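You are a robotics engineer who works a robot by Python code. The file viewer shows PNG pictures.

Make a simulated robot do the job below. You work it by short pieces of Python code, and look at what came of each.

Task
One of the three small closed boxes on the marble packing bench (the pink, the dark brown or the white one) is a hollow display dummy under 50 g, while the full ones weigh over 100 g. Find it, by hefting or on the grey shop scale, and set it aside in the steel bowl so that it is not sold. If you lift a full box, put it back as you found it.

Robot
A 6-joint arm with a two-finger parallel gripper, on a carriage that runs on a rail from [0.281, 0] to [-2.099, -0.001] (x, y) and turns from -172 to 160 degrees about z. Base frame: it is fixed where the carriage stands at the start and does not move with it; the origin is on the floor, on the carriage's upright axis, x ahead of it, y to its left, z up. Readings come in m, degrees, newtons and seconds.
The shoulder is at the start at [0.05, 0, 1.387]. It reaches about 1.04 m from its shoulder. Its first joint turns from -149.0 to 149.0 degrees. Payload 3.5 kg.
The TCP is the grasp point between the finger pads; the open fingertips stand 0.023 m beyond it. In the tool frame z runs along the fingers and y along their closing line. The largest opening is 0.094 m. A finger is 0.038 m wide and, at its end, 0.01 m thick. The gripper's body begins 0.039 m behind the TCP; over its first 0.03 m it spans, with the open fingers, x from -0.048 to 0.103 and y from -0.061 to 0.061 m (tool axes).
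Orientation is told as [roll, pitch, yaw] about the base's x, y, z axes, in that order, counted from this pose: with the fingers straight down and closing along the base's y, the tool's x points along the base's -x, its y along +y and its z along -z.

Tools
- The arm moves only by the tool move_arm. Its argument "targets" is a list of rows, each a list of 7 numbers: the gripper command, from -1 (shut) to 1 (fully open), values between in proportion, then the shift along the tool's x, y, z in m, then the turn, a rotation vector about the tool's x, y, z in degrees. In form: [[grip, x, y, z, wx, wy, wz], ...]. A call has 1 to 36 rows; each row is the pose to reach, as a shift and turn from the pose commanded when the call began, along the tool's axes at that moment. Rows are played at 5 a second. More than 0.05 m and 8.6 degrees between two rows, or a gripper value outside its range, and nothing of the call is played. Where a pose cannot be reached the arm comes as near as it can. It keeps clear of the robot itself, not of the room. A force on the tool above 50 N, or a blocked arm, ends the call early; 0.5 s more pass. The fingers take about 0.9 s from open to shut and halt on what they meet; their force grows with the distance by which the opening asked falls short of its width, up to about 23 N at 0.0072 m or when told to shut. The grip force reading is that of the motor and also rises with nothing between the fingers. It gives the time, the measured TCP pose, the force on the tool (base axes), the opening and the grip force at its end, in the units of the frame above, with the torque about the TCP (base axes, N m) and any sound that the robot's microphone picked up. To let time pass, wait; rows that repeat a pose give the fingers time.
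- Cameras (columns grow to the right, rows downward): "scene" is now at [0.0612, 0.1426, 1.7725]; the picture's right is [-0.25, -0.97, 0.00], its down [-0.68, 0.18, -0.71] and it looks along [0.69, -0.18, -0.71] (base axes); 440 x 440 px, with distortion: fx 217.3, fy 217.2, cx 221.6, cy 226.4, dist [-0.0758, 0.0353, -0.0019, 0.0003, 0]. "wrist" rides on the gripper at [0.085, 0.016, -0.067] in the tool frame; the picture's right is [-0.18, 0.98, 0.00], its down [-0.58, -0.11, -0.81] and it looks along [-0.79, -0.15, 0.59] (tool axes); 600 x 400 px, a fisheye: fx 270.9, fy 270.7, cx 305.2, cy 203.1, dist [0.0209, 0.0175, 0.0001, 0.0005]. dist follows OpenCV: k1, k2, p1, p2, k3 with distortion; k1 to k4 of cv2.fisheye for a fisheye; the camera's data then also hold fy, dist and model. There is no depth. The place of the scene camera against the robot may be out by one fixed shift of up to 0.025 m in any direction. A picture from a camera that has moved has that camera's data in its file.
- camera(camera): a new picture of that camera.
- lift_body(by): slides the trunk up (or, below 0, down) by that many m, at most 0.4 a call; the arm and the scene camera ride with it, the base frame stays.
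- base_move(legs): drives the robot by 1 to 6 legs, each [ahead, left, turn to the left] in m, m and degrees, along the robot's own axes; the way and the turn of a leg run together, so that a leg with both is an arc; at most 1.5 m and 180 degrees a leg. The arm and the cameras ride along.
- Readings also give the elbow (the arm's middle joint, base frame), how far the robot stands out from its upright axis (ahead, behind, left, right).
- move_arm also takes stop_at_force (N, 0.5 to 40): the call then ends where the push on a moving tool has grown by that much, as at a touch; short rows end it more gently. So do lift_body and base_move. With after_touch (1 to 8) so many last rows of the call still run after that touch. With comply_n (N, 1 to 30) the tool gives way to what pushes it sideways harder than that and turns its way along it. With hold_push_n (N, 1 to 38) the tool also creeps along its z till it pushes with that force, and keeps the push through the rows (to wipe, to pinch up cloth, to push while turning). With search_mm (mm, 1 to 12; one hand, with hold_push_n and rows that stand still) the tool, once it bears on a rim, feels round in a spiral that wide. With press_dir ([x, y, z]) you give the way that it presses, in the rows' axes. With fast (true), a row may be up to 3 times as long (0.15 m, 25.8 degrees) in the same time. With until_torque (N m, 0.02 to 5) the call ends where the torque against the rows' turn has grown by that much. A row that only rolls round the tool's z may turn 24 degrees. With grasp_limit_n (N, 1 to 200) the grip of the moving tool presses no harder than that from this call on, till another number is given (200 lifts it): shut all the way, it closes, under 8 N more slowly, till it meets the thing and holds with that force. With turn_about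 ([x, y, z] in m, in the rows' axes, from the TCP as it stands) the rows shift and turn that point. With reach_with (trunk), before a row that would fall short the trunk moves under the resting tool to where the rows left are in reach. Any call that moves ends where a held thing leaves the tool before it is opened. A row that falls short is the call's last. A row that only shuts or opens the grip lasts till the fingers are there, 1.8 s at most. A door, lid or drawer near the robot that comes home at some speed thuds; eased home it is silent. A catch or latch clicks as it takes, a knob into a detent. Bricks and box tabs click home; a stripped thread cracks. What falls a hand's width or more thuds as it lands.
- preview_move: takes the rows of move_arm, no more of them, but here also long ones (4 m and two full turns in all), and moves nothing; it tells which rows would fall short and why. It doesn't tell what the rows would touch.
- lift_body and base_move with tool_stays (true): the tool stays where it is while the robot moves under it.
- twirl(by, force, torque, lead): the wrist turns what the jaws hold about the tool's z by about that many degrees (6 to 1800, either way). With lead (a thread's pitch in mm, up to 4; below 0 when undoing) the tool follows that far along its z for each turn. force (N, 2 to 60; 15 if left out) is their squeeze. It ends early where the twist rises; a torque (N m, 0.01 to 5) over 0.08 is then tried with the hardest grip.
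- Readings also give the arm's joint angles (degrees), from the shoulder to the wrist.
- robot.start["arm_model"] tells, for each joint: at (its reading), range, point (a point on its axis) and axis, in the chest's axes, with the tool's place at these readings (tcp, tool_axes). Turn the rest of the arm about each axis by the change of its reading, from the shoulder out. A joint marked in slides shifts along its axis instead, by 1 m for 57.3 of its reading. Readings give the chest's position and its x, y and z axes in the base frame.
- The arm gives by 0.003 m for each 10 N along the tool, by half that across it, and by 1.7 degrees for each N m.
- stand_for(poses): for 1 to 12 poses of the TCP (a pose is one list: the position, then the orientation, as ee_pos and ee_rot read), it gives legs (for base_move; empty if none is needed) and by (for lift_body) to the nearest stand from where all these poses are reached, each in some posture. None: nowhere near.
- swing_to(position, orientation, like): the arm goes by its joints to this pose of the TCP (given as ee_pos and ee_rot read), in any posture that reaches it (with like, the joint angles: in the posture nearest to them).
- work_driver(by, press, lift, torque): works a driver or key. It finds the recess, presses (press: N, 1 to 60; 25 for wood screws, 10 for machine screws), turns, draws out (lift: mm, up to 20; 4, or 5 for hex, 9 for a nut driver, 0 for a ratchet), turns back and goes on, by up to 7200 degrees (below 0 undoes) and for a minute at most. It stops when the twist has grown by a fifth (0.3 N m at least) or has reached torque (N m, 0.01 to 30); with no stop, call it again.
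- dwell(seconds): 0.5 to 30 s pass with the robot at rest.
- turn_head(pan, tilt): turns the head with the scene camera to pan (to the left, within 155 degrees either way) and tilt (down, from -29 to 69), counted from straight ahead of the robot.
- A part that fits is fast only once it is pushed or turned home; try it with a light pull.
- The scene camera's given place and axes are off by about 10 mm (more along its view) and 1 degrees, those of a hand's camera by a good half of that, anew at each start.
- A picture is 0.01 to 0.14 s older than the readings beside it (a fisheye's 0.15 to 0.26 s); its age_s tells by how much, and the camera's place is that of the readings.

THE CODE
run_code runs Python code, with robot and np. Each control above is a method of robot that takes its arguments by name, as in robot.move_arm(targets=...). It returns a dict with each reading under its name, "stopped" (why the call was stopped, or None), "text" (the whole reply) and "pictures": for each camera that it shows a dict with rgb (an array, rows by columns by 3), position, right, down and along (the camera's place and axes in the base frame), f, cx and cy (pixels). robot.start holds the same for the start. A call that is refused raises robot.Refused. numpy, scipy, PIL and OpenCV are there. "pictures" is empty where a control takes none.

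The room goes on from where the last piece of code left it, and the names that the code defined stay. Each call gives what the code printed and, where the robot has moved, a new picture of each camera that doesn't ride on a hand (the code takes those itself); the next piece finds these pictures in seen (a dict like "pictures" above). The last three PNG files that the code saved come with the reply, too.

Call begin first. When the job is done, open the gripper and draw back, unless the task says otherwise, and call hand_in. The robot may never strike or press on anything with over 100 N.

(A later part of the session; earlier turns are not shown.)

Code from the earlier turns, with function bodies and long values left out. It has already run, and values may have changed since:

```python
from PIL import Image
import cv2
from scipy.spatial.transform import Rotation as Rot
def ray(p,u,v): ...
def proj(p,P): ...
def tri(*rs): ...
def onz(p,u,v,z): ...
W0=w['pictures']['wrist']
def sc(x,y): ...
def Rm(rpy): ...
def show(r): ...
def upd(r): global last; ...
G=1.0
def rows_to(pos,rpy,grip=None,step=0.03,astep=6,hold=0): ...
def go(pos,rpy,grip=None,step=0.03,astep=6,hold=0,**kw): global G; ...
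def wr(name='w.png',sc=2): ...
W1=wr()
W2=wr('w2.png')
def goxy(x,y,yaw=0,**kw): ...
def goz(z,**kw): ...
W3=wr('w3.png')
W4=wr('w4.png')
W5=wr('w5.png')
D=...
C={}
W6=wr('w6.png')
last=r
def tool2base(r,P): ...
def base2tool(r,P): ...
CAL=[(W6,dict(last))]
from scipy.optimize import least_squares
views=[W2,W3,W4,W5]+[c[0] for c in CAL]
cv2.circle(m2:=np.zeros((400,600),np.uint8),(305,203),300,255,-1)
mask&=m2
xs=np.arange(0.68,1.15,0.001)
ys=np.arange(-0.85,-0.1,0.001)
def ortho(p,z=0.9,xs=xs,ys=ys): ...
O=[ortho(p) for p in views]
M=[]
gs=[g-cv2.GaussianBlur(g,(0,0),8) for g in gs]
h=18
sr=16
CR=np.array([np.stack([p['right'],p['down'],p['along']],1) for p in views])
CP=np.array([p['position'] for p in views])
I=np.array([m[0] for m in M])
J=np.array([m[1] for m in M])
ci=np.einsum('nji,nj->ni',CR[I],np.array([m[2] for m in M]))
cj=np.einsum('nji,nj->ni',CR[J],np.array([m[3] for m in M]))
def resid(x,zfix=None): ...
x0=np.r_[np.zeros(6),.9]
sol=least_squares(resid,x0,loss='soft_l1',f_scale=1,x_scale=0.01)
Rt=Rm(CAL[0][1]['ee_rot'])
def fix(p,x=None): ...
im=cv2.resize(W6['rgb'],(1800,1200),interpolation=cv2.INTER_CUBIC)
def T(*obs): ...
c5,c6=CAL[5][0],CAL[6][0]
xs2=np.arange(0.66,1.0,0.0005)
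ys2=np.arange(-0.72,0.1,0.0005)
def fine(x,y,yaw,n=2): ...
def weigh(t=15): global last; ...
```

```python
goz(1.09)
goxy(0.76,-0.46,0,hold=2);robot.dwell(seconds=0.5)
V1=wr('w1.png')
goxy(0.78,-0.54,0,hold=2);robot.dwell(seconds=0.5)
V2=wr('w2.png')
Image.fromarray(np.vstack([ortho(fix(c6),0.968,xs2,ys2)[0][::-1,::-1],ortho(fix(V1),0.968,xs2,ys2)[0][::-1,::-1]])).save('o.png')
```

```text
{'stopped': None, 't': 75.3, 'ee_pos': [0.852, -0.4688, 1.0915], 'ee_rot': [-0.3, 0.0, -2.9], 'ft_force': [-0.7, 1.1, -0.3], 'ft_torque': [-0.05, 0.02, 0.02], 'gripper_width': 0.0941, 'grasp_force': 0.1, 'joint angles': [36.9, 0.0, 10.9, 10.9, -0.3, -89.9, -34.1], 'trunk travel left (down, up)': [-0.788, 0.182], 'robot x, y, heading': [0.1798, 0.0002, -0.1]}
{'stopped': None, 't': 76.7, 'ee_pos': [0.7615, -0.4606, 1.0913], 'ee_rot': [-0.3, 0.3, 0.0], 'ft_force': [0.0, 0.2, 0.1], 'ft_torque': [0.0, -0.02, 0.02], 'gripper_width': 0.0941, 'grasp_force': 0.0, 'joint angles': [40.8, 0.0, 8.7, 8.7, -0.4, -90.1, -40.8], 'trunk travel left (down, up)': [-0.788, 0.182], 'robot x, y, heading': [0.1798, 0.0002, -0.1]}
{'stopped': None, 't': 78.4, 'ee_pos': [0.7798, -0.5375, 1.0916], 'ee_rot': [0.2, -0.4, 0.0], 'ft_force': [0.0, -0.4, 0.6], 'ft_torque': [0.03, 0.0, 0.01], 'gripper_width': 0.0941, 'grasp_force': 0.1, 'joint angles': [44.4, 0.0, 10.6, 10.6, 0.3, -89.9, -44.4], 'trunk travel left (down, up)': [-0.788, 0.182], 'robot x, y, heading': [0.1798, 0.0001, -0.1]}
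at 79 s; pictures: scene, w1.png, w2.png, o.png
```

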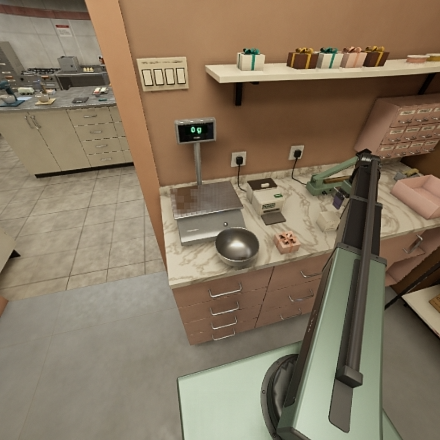

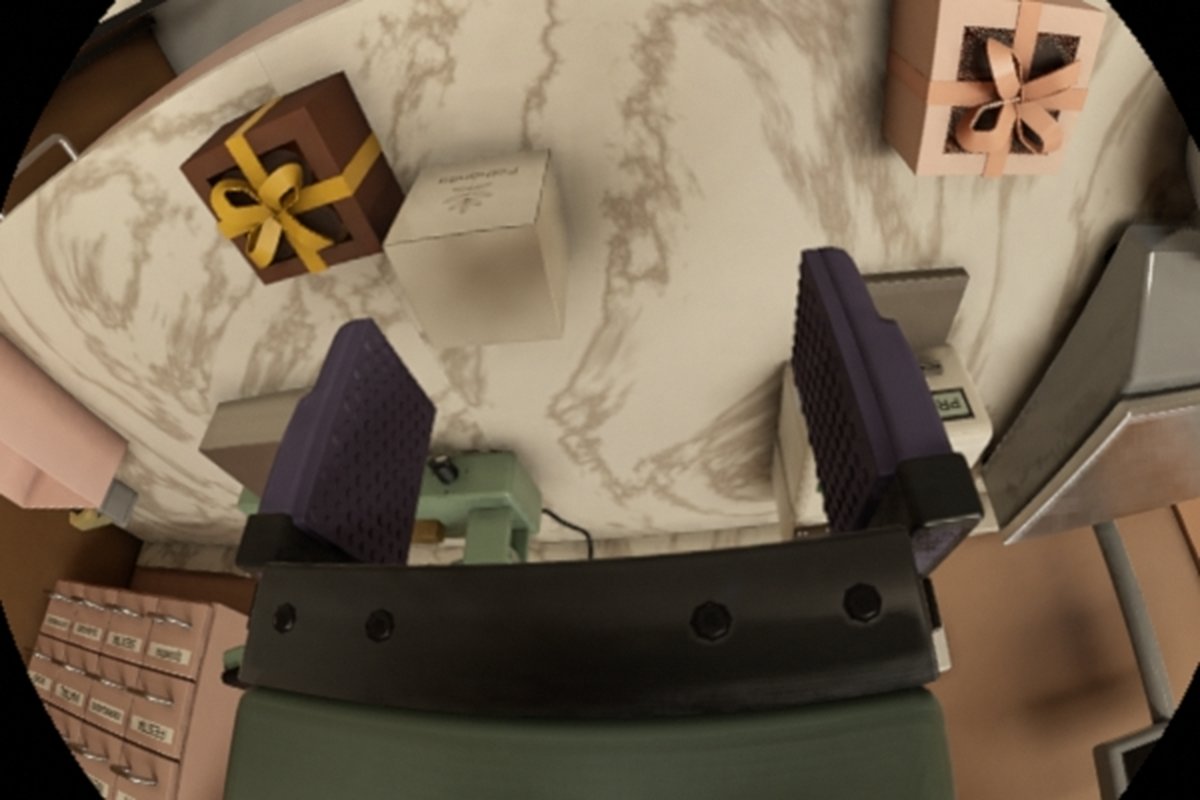

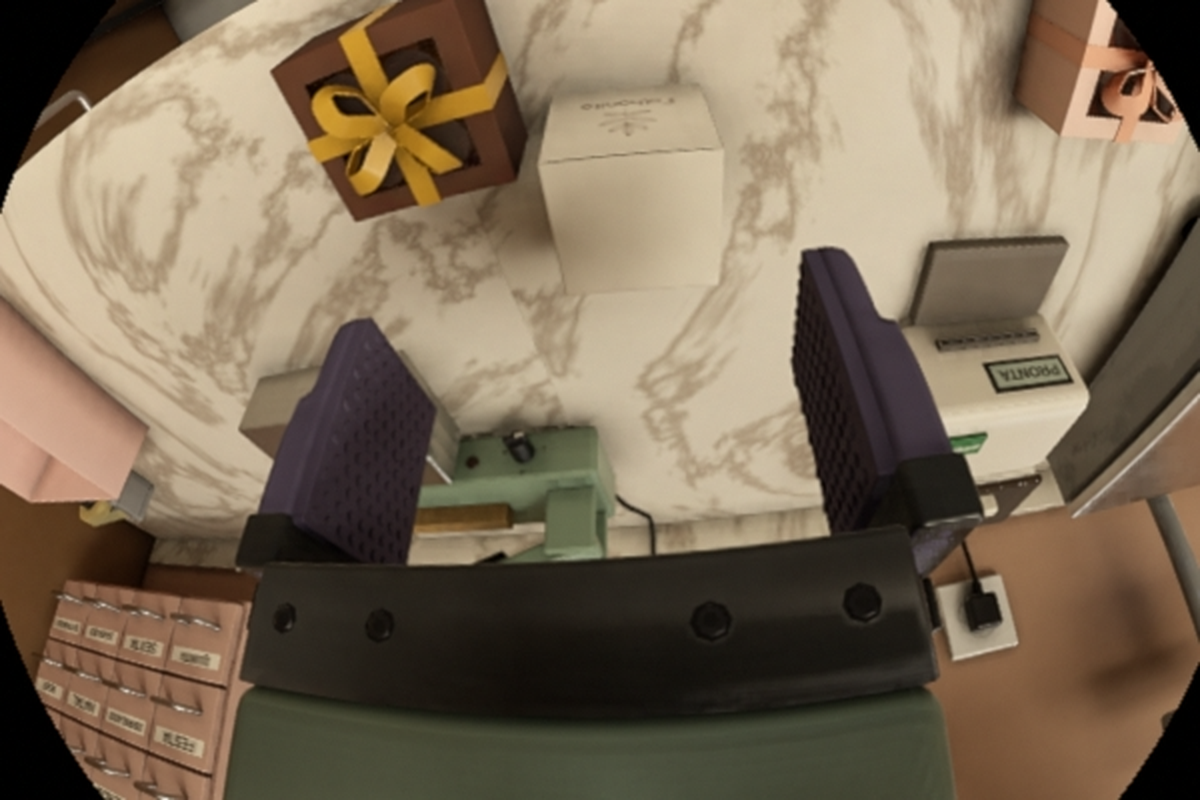

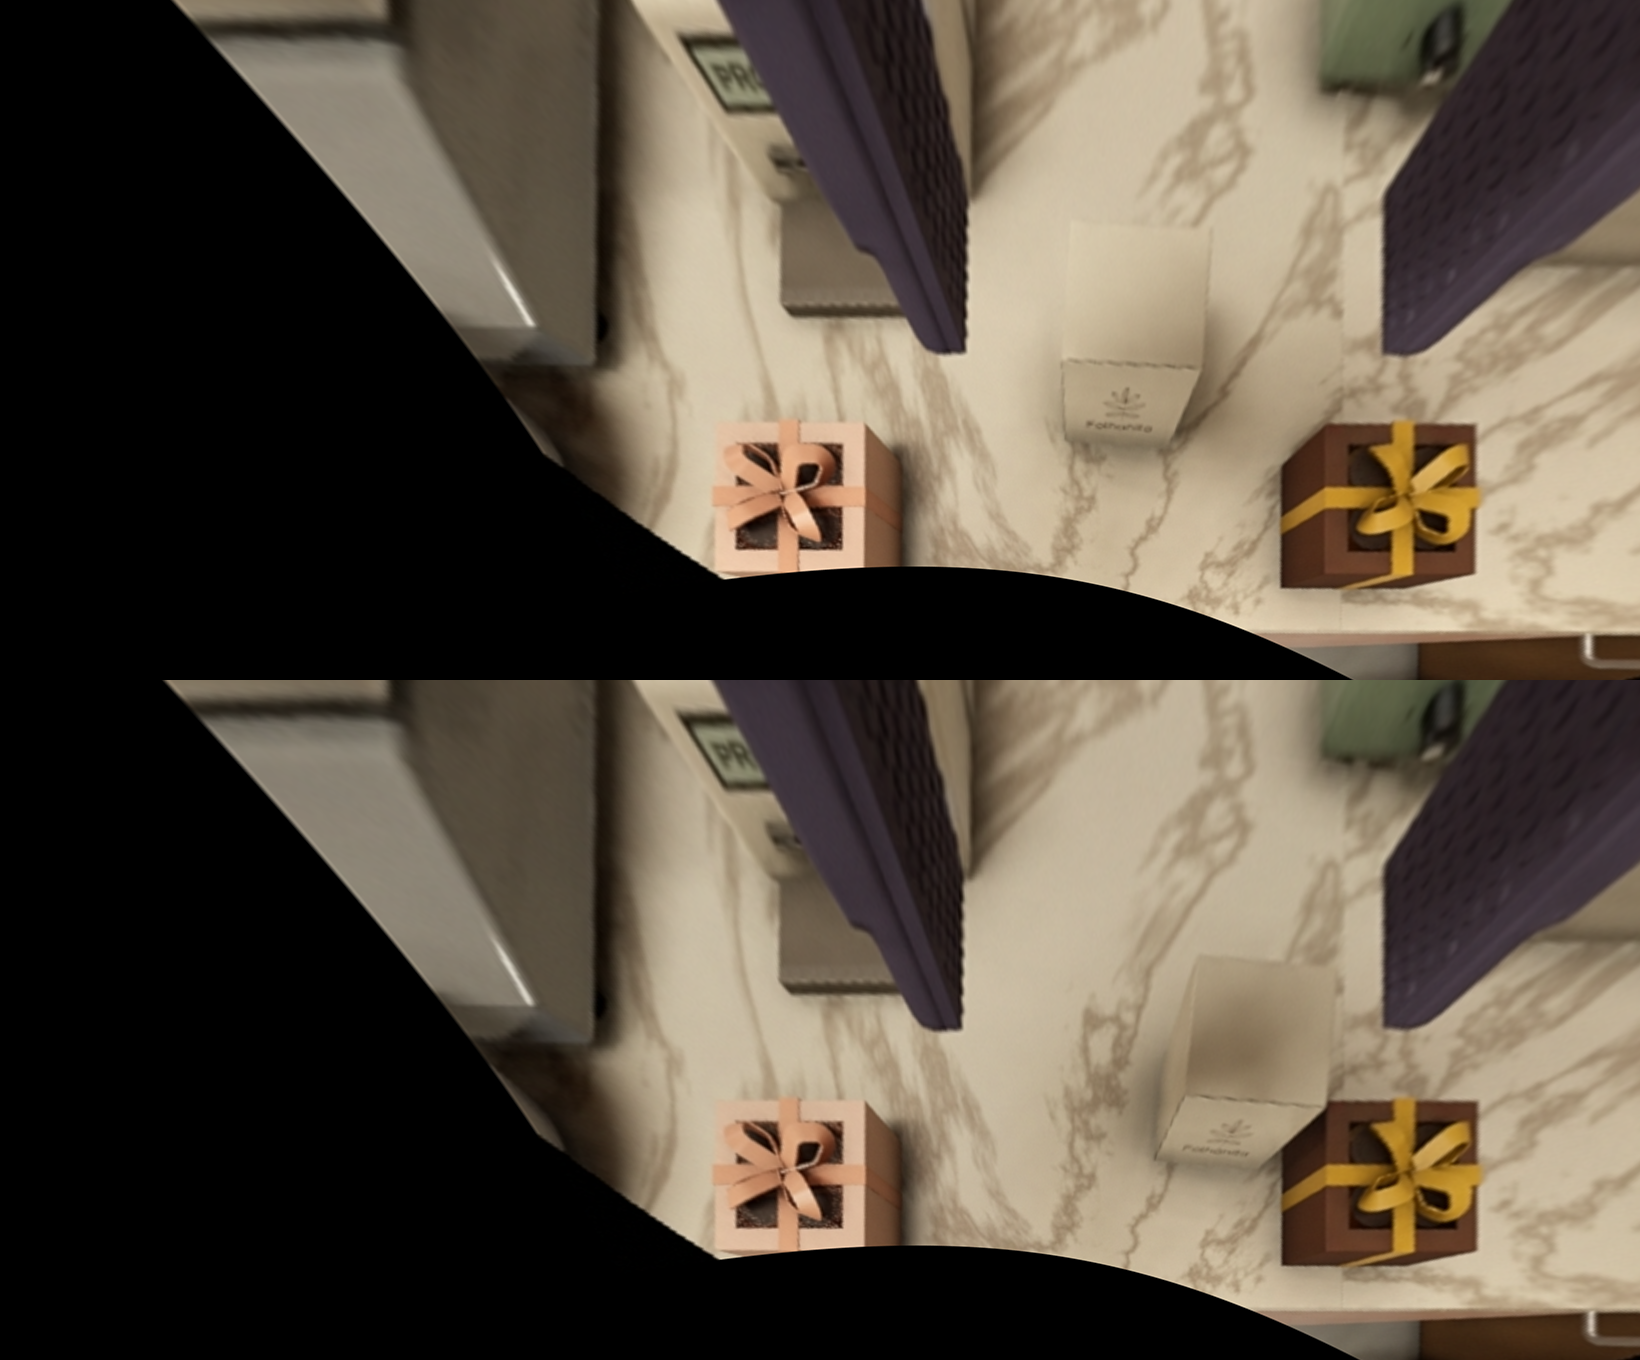

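```python
Cw={}
for k,a,b in [('nl',(383,245),(539,165)),('nr',(534,222),(724,149)),('fl',(438,349),(566,294)),('fr',(562,338),(719,284))]:
    Cw[k],e=T((V1,*a),(V2,*b));print(k,Cw[k],e,onz(fix(V2),b[0]/2-.25,b[1]/2-.25,.968))
P=np.array(list(Cw.values()));u=(P[2]+P[3]-P[0]-P[1])/2;v=(P[1]+P[3]-P[0]-P[2])/2
print(P.mean(0),np.linalg.norm(u[:2]),np.linalg.norm(v[:2]),np.degrees(np.arctan2(u[1],u[0])),np.degrees(np.arctan2(-v[0],v[1])))
def boxlines(p,c,size,yaw,ztop,name='o.png'):
    im=cv2.resize(p['rgb'],(1200,800),interpolation=cv2.INTER_CUBIC)
    Rz=Rot.from_euler('z',yaw,degrees=True).as_matrix()
    k=np.array([[-1,-1,0],[1,-1,0],[1,1,0],[-1,1,0],[-1,-1,0]])*size/2
    k=np.vstack([np.linspace(k[i],k[i+1],10) for i in range(4)])
    uv=(proj(fix(p),k@Rz.T+[c[0],c[1],ztop])+.5)*2-.5
    cv2.polylines(im,[uv.round().astype(np.int32)],True,(0,255,0),1)
    Image.fromarray(im).save(name)
WC=P.mean(0)
fine(WC[0]+0.005,WC[1]+0.001,-4)
goz(1.02)
fine(WC[0]+0.005,WC[1]+0.001,-4)
f0=weigh(20)
V3=wr('w1.png');boxlines(V3,WC,0.07,-4,.968,'w1.png')
```

```text
nl [ 0.7811 -0.5569  0.9765] [0.0003, 0.0003] [ 0.7858 -0.559   0.968 ]
nr [ 0.787  -0.4902  0.9758] [0.0005, 0.0005] [ 0.7917 -0.4891  0.968 ]
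fl [ 0.8532 -0.5651  0.9701] [0.001, 0.001] [ 0.8538 -0.5657  0.968 ]
fr [ 0.8525 -0.4961  0.9774] [0.0002, 0.0002] [ 0.8608 -0.4952  0.968 ]
[ 0.8184 -0.5271  0.9749] 0.0691583589471282 0.06789651734620908 -5.79124390353534 -2.1243290990844375
{'stopped': None, 't': 79.9, 'ee_pos': [0.8228, -0.5273, 1.0912], 'ee_rot': [0.2, 0.1, -3.6], 'ft_force': [-0.4, -0.3, 0.1], 'ft_torque': [-0.04, 0.02, -0.02], 'gripper_width': 0.0941, 'grasp_force': 0.1, 'joint angles': [41.6, 0.0, 11.3, 11.3, 0.1, -90.2, -37.9], 'trunk travel left (down, up)': [-0.788, 0.182], 'robot x, y, heading': [0.1798, 0.0002, -0.1]}
{'stopped': None, 't': 80.7, 'ee_pos': [0.8242, -0.5255, 1.0924], 'ee_rot': [-0.2, 0.2, -4.2], 'ft_force': [-0.2, 0.4, 0.5], 'ft_torque': [0.03, -0.02, -0.01], 'gripper_width': 0.0941, 'grasp_force': 0.0, 'joint angles': [41.5, 0.0, 11.3, 11.3, -0.4, -90.0, -37.2], 'trunk travel left (down, up)': [-0.788, 0.182], 'robot x, y, heading': [0.1798, 0.0002, -0.1]}
{'stopped': None, 't': 82.0, 'ee_pos': [0.824, -0.5265, 1.0186], 'ee_rot': [-0.2, 0.2, -4.2], 'ft_force': [-1.3, -0.7, 0.1], 'ft_torque': [-0.04, 0.01, 0.03], 'gripper_width': 0.0941, 'grasp_force': 0.1, 'joint angles': [41.4, 0.0, 11.3, 11.3, -0.4, -90.0, -37.2], 'trunk travel left (down, up)': [-0.716, 0.254], 'robot x, y, heading': [0.1798, 0.0002, -0.1]}
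mean force [0.0, 0.0, -0.02] width 0.0941 pos [0.8241, -0.5265, 1.0186]
at 102 s; pictures: scene, w1.png
```

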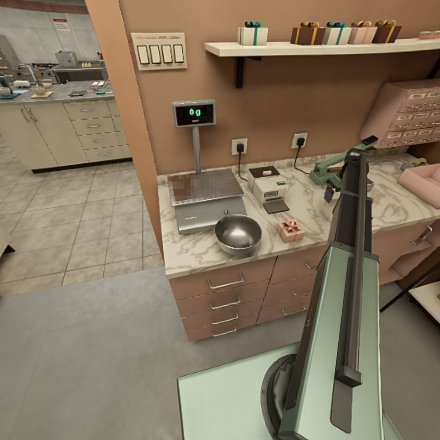

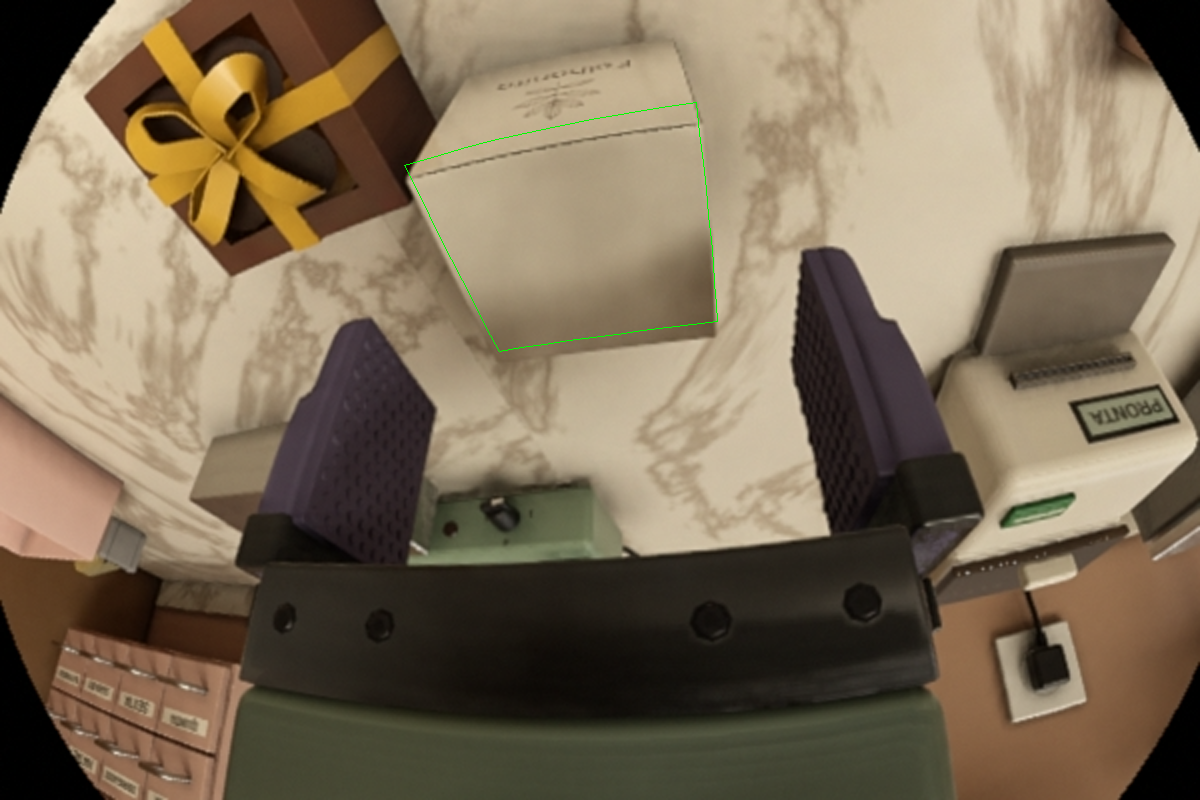

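```python
goxy(0.829,-0.528,-5,grip=0.86,hold=3)
goz(0.955,stop_at_force=5)
V4=wr('w1.png')
```

```text
{'stopped': None, 't': 103.7, 'ee_pos': [0.8309, -0.5263, 1.0182], 'ee_rot': [-0.1, -0.3, -5.0], 'ft_force': [0.1, -0.3, 0.8], 'ft_torque': [-0.04, 0.02, -0.03], 'gripper_width': 0.0869, 'grasp_force': 0.0, 'joint angles': [41.3, 0.0, 11.4, 11.4, 0.1, -89.7, -36.2], 'trunk travel left (down, up)': [-0.716, 0.254], 'robot x, y, heading': [0.1798, 0.0002, -0.1]}
{'stopped': None, 't': 108.2, 'ee_pos': [0.8299, -0.527, 0.9547], 'ee_rot': [-0.1, -0.3, -5.1], 'ft_force': [-0.8, -0.2, -0.2], 'ft_torque': [-0.02, 0.01, 0.03], 'gripper_width': 0.0869, 'grasp_force': 0.1, 'joint angles': [41.4, 0.0, 11.4, 11.4, 0.1, -89.7, -36.3], 'trunk travel left (down, up)': [-0.653, 0.317], 'robot x, y, heading': [0.1798, 0.0002, -0.1]}
at 108 s; pictures: scene, w1.png
```

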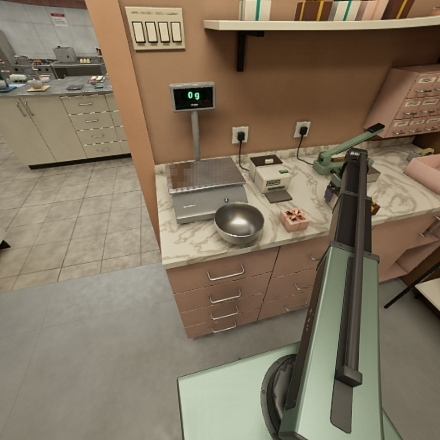

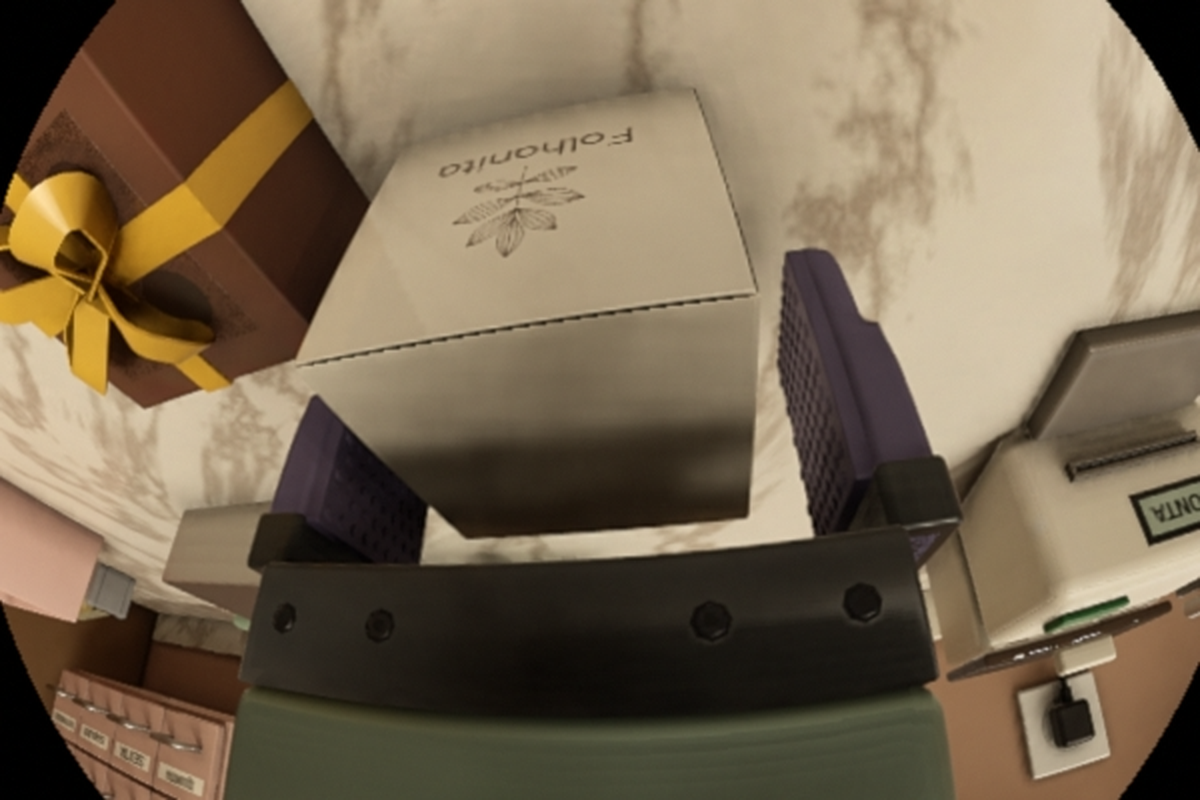

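```python
def grip(g,n=6,**kw):
    global G
    G=g
    return upd(robot.move_arm(targets=[[g,0,0,0,0,0,0]]*n,**kw))
grip(-1,n=8,grasp_limit_n=7)
WG=dict(last)
goz(0.985)
fw=weigh(20);fw2=weigh(20)
print('white grams',-(fw-f0)/9.81*1000,-(fw2-f0)/9.81*1000)
V5=wr('w1.png')
```

```text
{'stopped': None, 't': 111.4, 'ee_pos': [0.8298, -0.527, 0.9549], 'ee_rot': [0.0, -0.3, -5.1], 'ft_force': [-0.5, -0.2, 0.3], 'ft_torque': [0.02, 0.0, 0.02], 'gripper_width': 0.069, 'grasp_force': 6.3, 'joint angles': [41.4, 0.0, 11.4, 11.4, 0.2, -89.7, -36.3], 'trunk travel left (down, up)': [-0.653, 0.317], 'robot x, y, heading': [0.1798, 0.0002, -0.1]}
{'stopped': None, 't': 112.2, 'ee_pos': [0.8295, -0.528, 0.9862], 'ee_rot': [-0.1, -0.3, -5.1], 'ft_force': [-0.8, -0.2, 0.2], 'ft_torque': [-0.01, 0.0, -0.03], 'gripper_width': 0.069, 'grasp_force': 6.9, 'joint angles': [41.4, 0.0, 11.4, 11.4, 0.1, -89.7, -36.3], 'trunk travel left (down, up)': [-0.683, 0.287], 'robot x, y, heading': [0.1798, 0.0002, -0.1]}
mean force [-0.01, -0.01, -0.28] width 0.069 pos [0.8293, -0.5271, 0.9847]
mean force [-0.03, -0.07, -0.21] width 0.069 pos [0.8293, -0.5271, 0.9847]
white grams 26.50356778797146 19.367991845056064
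at 152 s; pictures: scene, w1.png
```

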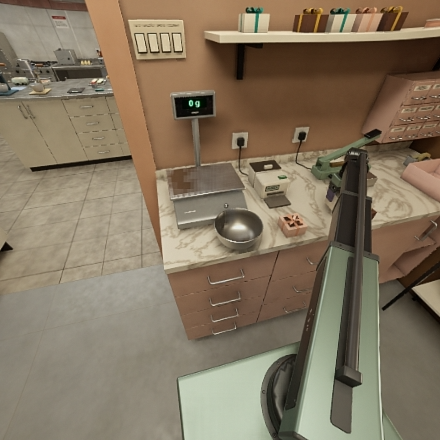

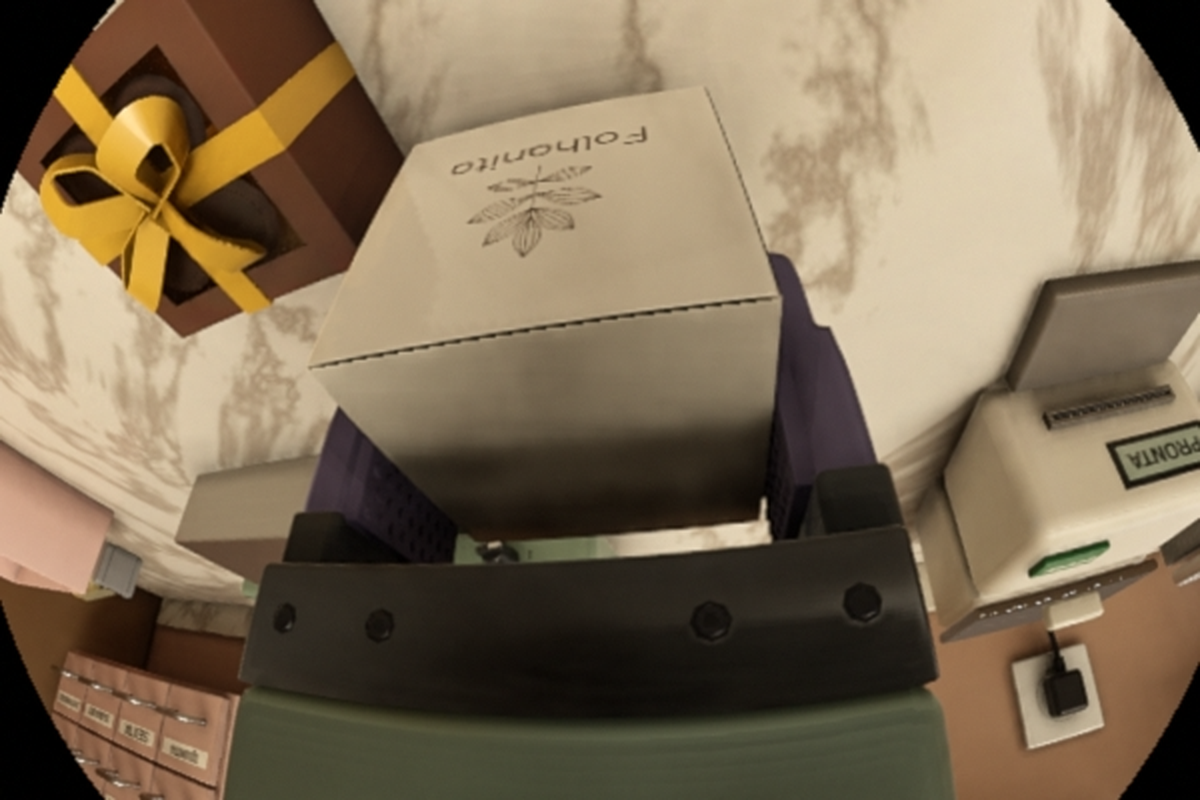

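```python
rim=[(W5,[(1050,76),(1155,165),(1108,262),(985,320),(907,255),(925,170),(990,100)]),
     (W2,[(985,203),(892,135),(1090,145),(1122,55),(897,35)]),
     (W1,[(965,204),(1041,258),(1005,325),(935,361),(868,270),(905,225)]),
     (W0,[(300,286),(233,335),(262,385),(375,318)])]
def rr(x):
    out=[]
    for p,pts in rim:
        for u,v in pts:
            q=onz(fix(p),u/2-.25,v/2-.25,x[2]);out.append(np.hypot(*(q[:2]-x[:2]))-x[3])
    return np.array(out)*1000
b=least_squares(rr,[.77,-.05,.98,.09],loss='soft_l1');print(b.x,b.fun.round(1))
ims=[]
th=np.linspace(0,2*np.pi,100)
for p,_ in rim:
    im=cv2.resize(p['rgb'],(1800,1200),interpolation=cv2.INTER_CUBIC)
    uv=(proj(fix(p),np.stack([b.x[0]+b.x[3]*np.cos(th),b.x[1]+b.x[3]*np.sin(th),0*th+b.x[2]],1))+.5)*3-.5
    for q in uv[::2]: cv2.circle(im,tuple(int(t) for t in q.round()),1,(0,255,0),-1)
    c=uv.mean(0).astype(int);ims.append(np.array(Image.fromarray(im).crop((c[0]-300,c[1]-280,c[0]+300,c[1]+220))))
Image.fromarray(np.vstack([np.hstack(ims[:2]),np.hstack(ims[2:])])).save('o.png')
```

```text
[ 0.7653 -0.049   0.9806  0.0895] [-2.1  0.3  2.9  1.5 -2.2 -1.1 -1.3  0.7 -1.4  1.2 -1.7  0.3  2.2 -6.4
 -7.1 -2.3  1.7  7.   1.6 -0.4  6.4  0. ]
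at 152 s; pictures: o.png
```

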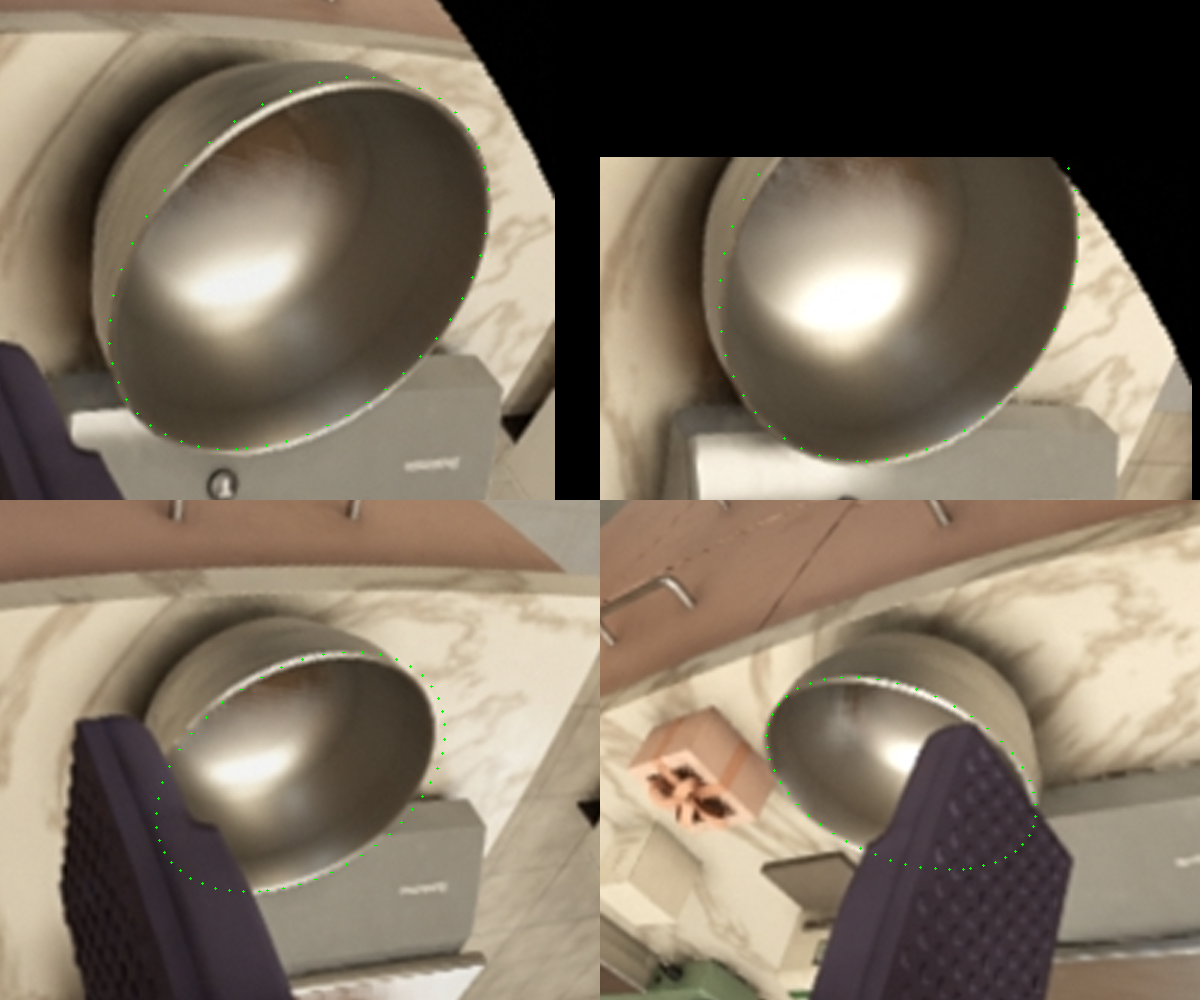

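```python
goz(1.09)
goxy(0.74,-0.12,0,hold=2);robot.dwell(seconds=0.5)
B1=wr('w1.png')
goxy(0.772,-0.051,0,hold=2);robot.dwell(seconds=0.5)
B2=wr('w2.png')
for p,n in((B1,'w1.png'),(B2,'w2.png')):
    im=cv2.resize(p['rgb'],(1200,800),interpolation=cv2.INTER_CUBIC)
    uv=(proj(fix(p),np.stack([b.x[0]+b.x[3]*np.cos(th),b.x[1]+b.x[3]*np.sin(th),0*th+b.x[2]],1))+.5)*2-.5
    for q in uv: cv2.circle(im,tuple(int(t) for t in q.round()),2,(0,255,0),-1)
    Image.fromarray(im).save(n)
```

```text
{'stopped': None, 't': 153.7, 'ee_pos': [0.8296, -0.5272, 1.0908], 'ee_rot': [-0.1, -0.3, -5.1], 'ft_force': [-0.3, -0.9, 0.1], 'ft_torque': [0.03, -0.02, 0.01], 'gripper_width': 0.069, 'grasp_force': 7.3, 'joint angles': [41.3, 0.0, 11.4, 11.4, 0.1, -89.7, -36.3], 'trunk travel left (down, up)': [-0.788, 0.182], 'robot x, y, heading': [0.1798, 0.0002, -0.1]}
{'stopped': None, 't': 157.0, 'ee_pos': [0.7395, -0.1195, 1.0908], 'ee_rot': [-0.1, 0.1, -0.2], 'ft_force': [0.2, -0.5, -0.6], 'ft_torque': [-0.01, 0.03, -0.03], 'gripper_width': 0.069, 'grasp_force': 6.6, 'joint angles': [13.1, 0.0, 3.6, 3.6, -0.1, -90.1, -13.0], 'trunk travel left (down, up)': [-0.788, 0.182], 'robot x, y, heading': [0.1798, 0.0002, -0.1]}
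{'stopped': None, 't': 158.8, 'ee_pos': [0.773, -0.0505, 1.0909], 'ee_rot': [0.2, 0.1, 0.4], 'ft_force': [0.4, 0.1, 0.5], 'ft_torque': [-0.03, 0.01, 0.02], 'gripper_width': 0.069, 'grasp_force': 6.4, 'joint angles': [5.4, 0.0, 4.1, 4.1, 0.3, -90.1, -5.8], 'trunk travel left (down, up)': [-0.788, 0.182], 'robot x, y, heading': [0.1798, 0.0002, -0.1]}
at 159 s; pictures: scene, w1.png, w2.png
```

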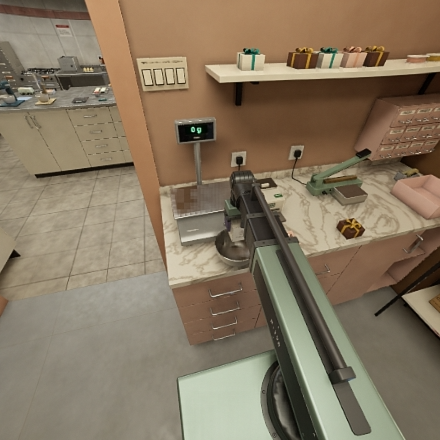

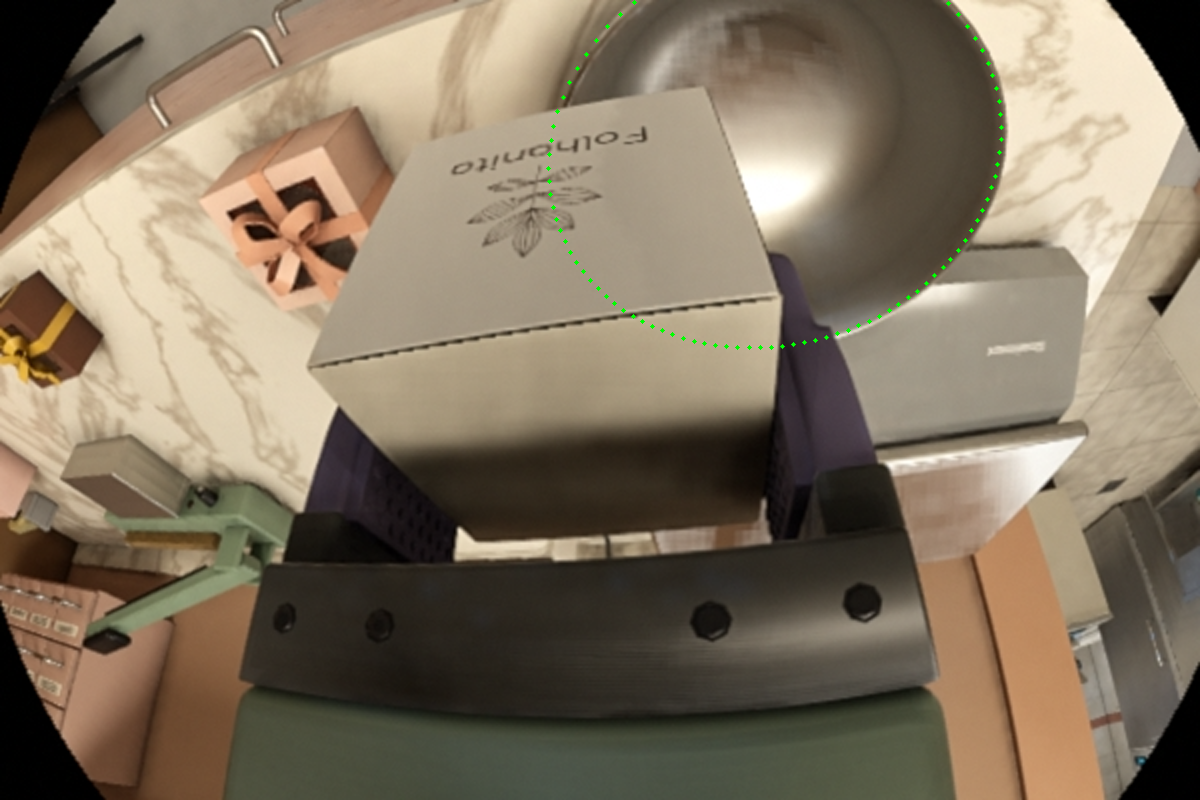

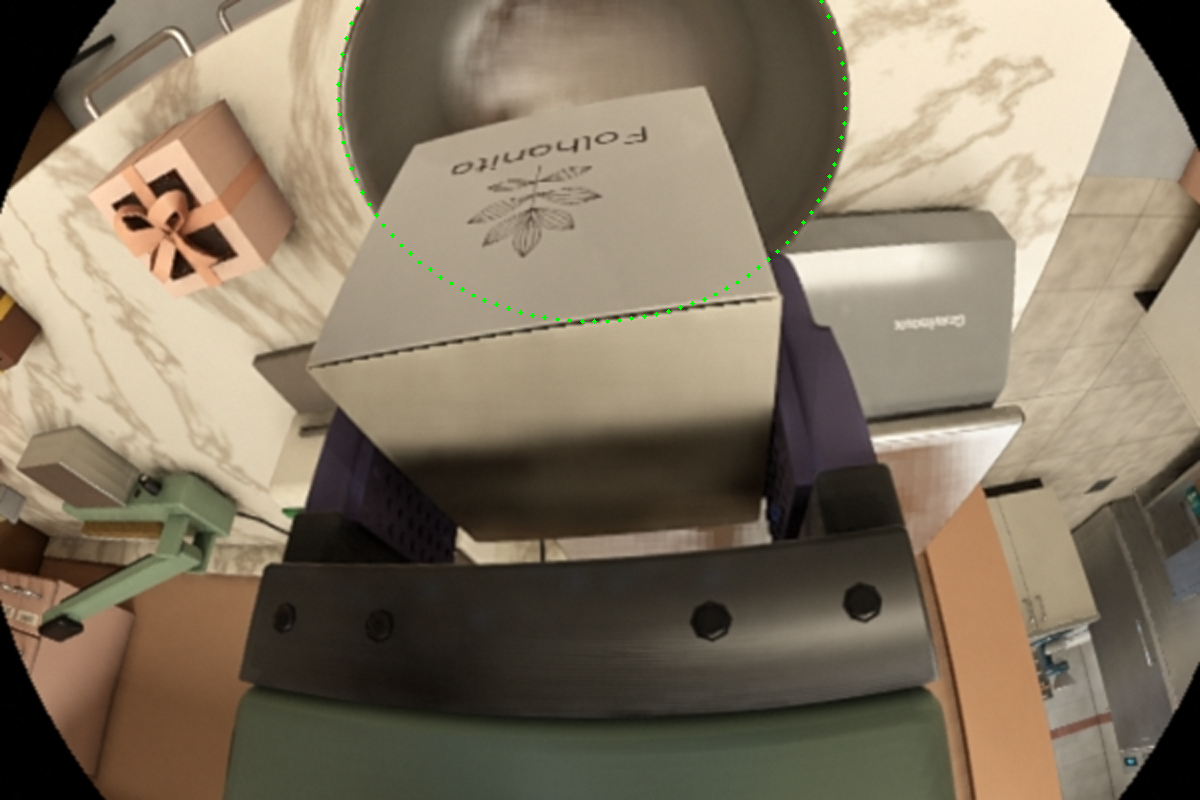

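```python
fw3=weigh(20);print('grams',-(fw3-f0)/9.81*1000)
goz(1.0,stop_at_force=4)
if not last['stopped']:
    goz(0.953,stop_at_force=2.5)
weigh(5)
B3=wr('w1.png')
```

```text
mean force [-0.03, 0.05, -0.25] width 0.069 pos [0.773, -0.0506, 1.091]
grams 23.445463812436287
{'stopped': None, 't': 185.4, 'ee_pos': [0.7717, -0.0496, 1.0003], 'ee_rot': [0.2, 0.1, 0.4], 'ft_force': [0.0, -0.3, 0.5], 'ft_torque': [0.03, 0.01, 0.0], 'gripper_width': 0.069, 'grasp_force': 6.1, 'joint angles': [5.4, 0.0, 4.1, 4.1, 0.3, -90.1, -5.8], 'trunk travel left (down, up)': [-0.697, 0.273], 'robot x, y, heading': [0.1798, 0.0002, -0.1]}
{'stopped': 'the force on the tool changed by as much as was asked; the commanded pose is now the measured one', 't': 188.4, 'ee_pos': [0.7714, -0.0508, 0.9616], 'ee_rot': [0.2, 0.1, 0.4], 'ft_force': [0.3, 0.2, -0.5], 'ft_torque': [0.01, 0.04, -0.01], 'gripper_width': 0.0689, 'grasp_force': 6.0, 'joint angles': [5.4, 0.0, 4.1, 4.1, 0.3, -90.1, -5.8], 'trunk travel left (down, up)': [-0.659, 0.311], 'robot x, y, heading': [0.1798, 0.0002, -0.1]}
mean force [-0.05, -0.23, -0.27] width 0.0689 pos [0.7715, -0.0509, 0.9616]
at 193 s; pictures: scene, w1.png
```

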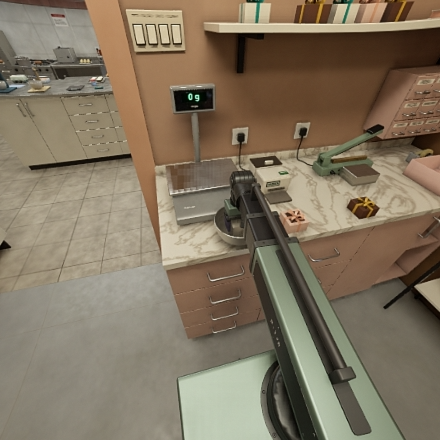

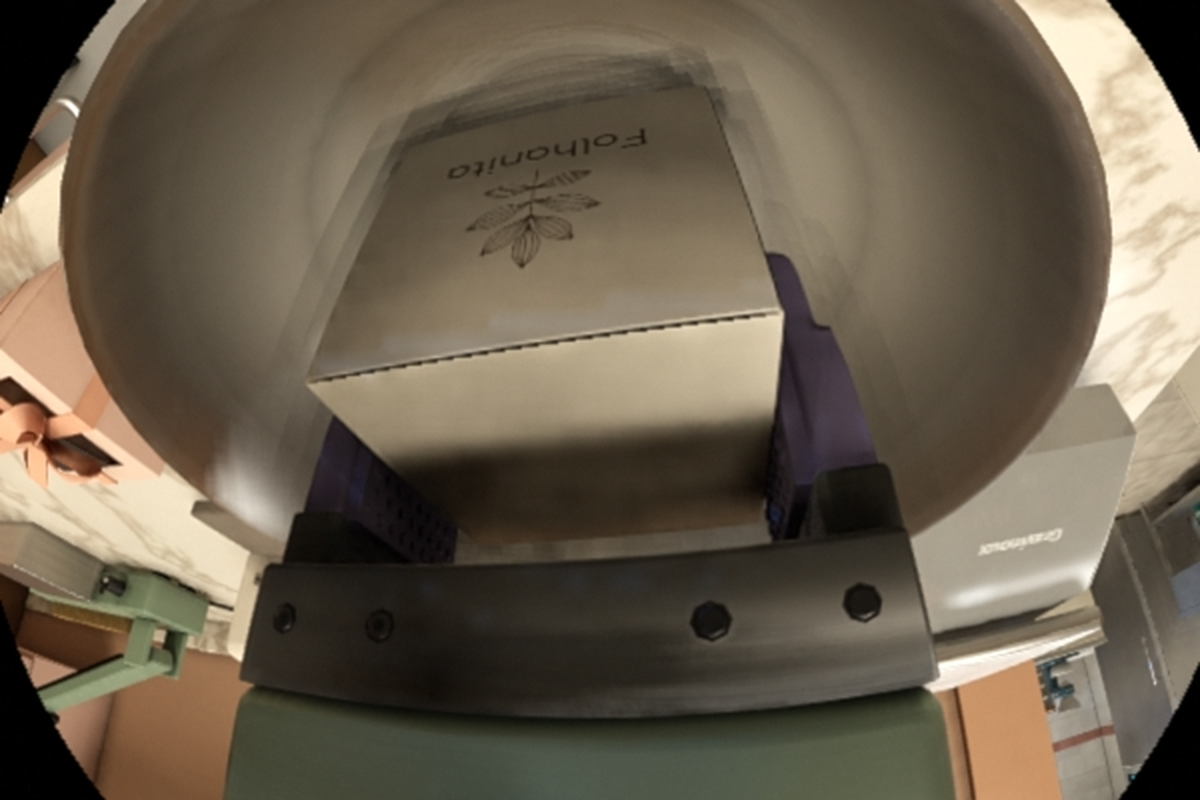

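```python
grip(0.86,n=8)
wr('w1.png')
goz(1.0,stop_at_force=4)
if not last['stopped']:
    goz(1.12)
    grip(1.0,n=3)
    f1=weigh(15)
    goxy(0.68,-0.10,0,hold=2);robot.dwell(seconds=0.5)
E1=wr('w2.png')
```

```text
{'stopped': None, 't': 195.6, 'ee_pos': [0.7715, -0.0508, 0.9616], 'ee_rot': [0.2, 0.1, 0.4], 'ft_force': [0.5, 0.0, -0.4], 'ft_torque': [-0.04, -0.02, 0.02], 'gripper_width': 0.0873, 'grasp_force': 0.1, 'joint angles': [5.4, 0.0, 4.1, 4.1, 0.3, -90.1, -5.8], 'trunk travel left (down, up)': [-0.659, 0.311], 'robot x, y, heading': [0.1798, 0.0002, -0.1]}
{'stopped': None, 't': 198.6, 'ee_pos': [0.7713, -0.0502, 0.9997], 'ee_rot': [0.2, 0.1, 0.4], 'ft_force': [0.4, -0.7, 1.0], 'ft_torque': [0.05, -0.02, -0.03], 'gripper_width': 0.0873, 'grasp_force': 0.0, 'joint angles': [5.4, 0.0, 4.1, 4.1, 0.3, -90.1, -5.8], 'trunk travel left (down, up)': [-0.697, 0.273], 'robot x, y, heading': [0.1798, 0.0002, -0.1]}
{'stopped': None, 't': 200.3, 'ee_pos': [0.7732, -0.0508, 1.1222], 'ee_rot': [0.2, 0.0, 0.4], 'ft_force': [0.4, 0.2, -0.4], 'ft_torque': [0.01, -0.01, 0.02], 'gripper_width': 0.0873, 'grasp_force': 0.1, 'joint angles': [5.4, 0.0, 4.1, 4.1, 0.3, -90.1, -5.8], 'trunk travel left (down, up)': [-0.818, 0.152], 'robot x, y, heading': [0.1798, 0.0002, -0.1]}
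{'stopped': None, 't': 201.4, 'ee_pos': [0.7723, -0.0507, 1.1196], 'ee_rot': [0.2, 0.1, 0.4], 'ft_force': [0.0, 0.3, -0.6], 'ft_torque': [0.0, -0.01, 0.0], 'gripper_width': 0.0937, 'grasp_force': 0.1, 'joint angles': [5.4, 0.0, 4.1, 4.1, 0.3, -90.1, -5.8], 'trunk travel left (down, up)': [-0.818, 0.152], 'robot x, y, heading': [0.1798, 0.0002, -0.1]}
mean force [-0.02, 0.01, -0.08] width 0.0937 pos [0.7723, -0.0507, 1.1196]
{'stopped': None, 't': 217.7, 'ee_pos': [0.68, -0.0979, 1.1195], 'ee_rot': [0.0, 0.0, -0.1], 'ft_force': [0.5, -0.3, 0.3], 'ft_torque': [0.03, 0.03, -0.03], 'gripper_width': 0.0937, 'grasp_force': 0.0, 'joint angles': [12.3, 0.0, 1.7, 1.7, 0.0, -90.0, -12.2], 'trunk travel left (down, up)': [-0.818, 0.152], 'robot x, y, heading': [0.1799, 0.0002, -0.1]}
at 218 s; pictures: scene, w1.png, w2.png
```

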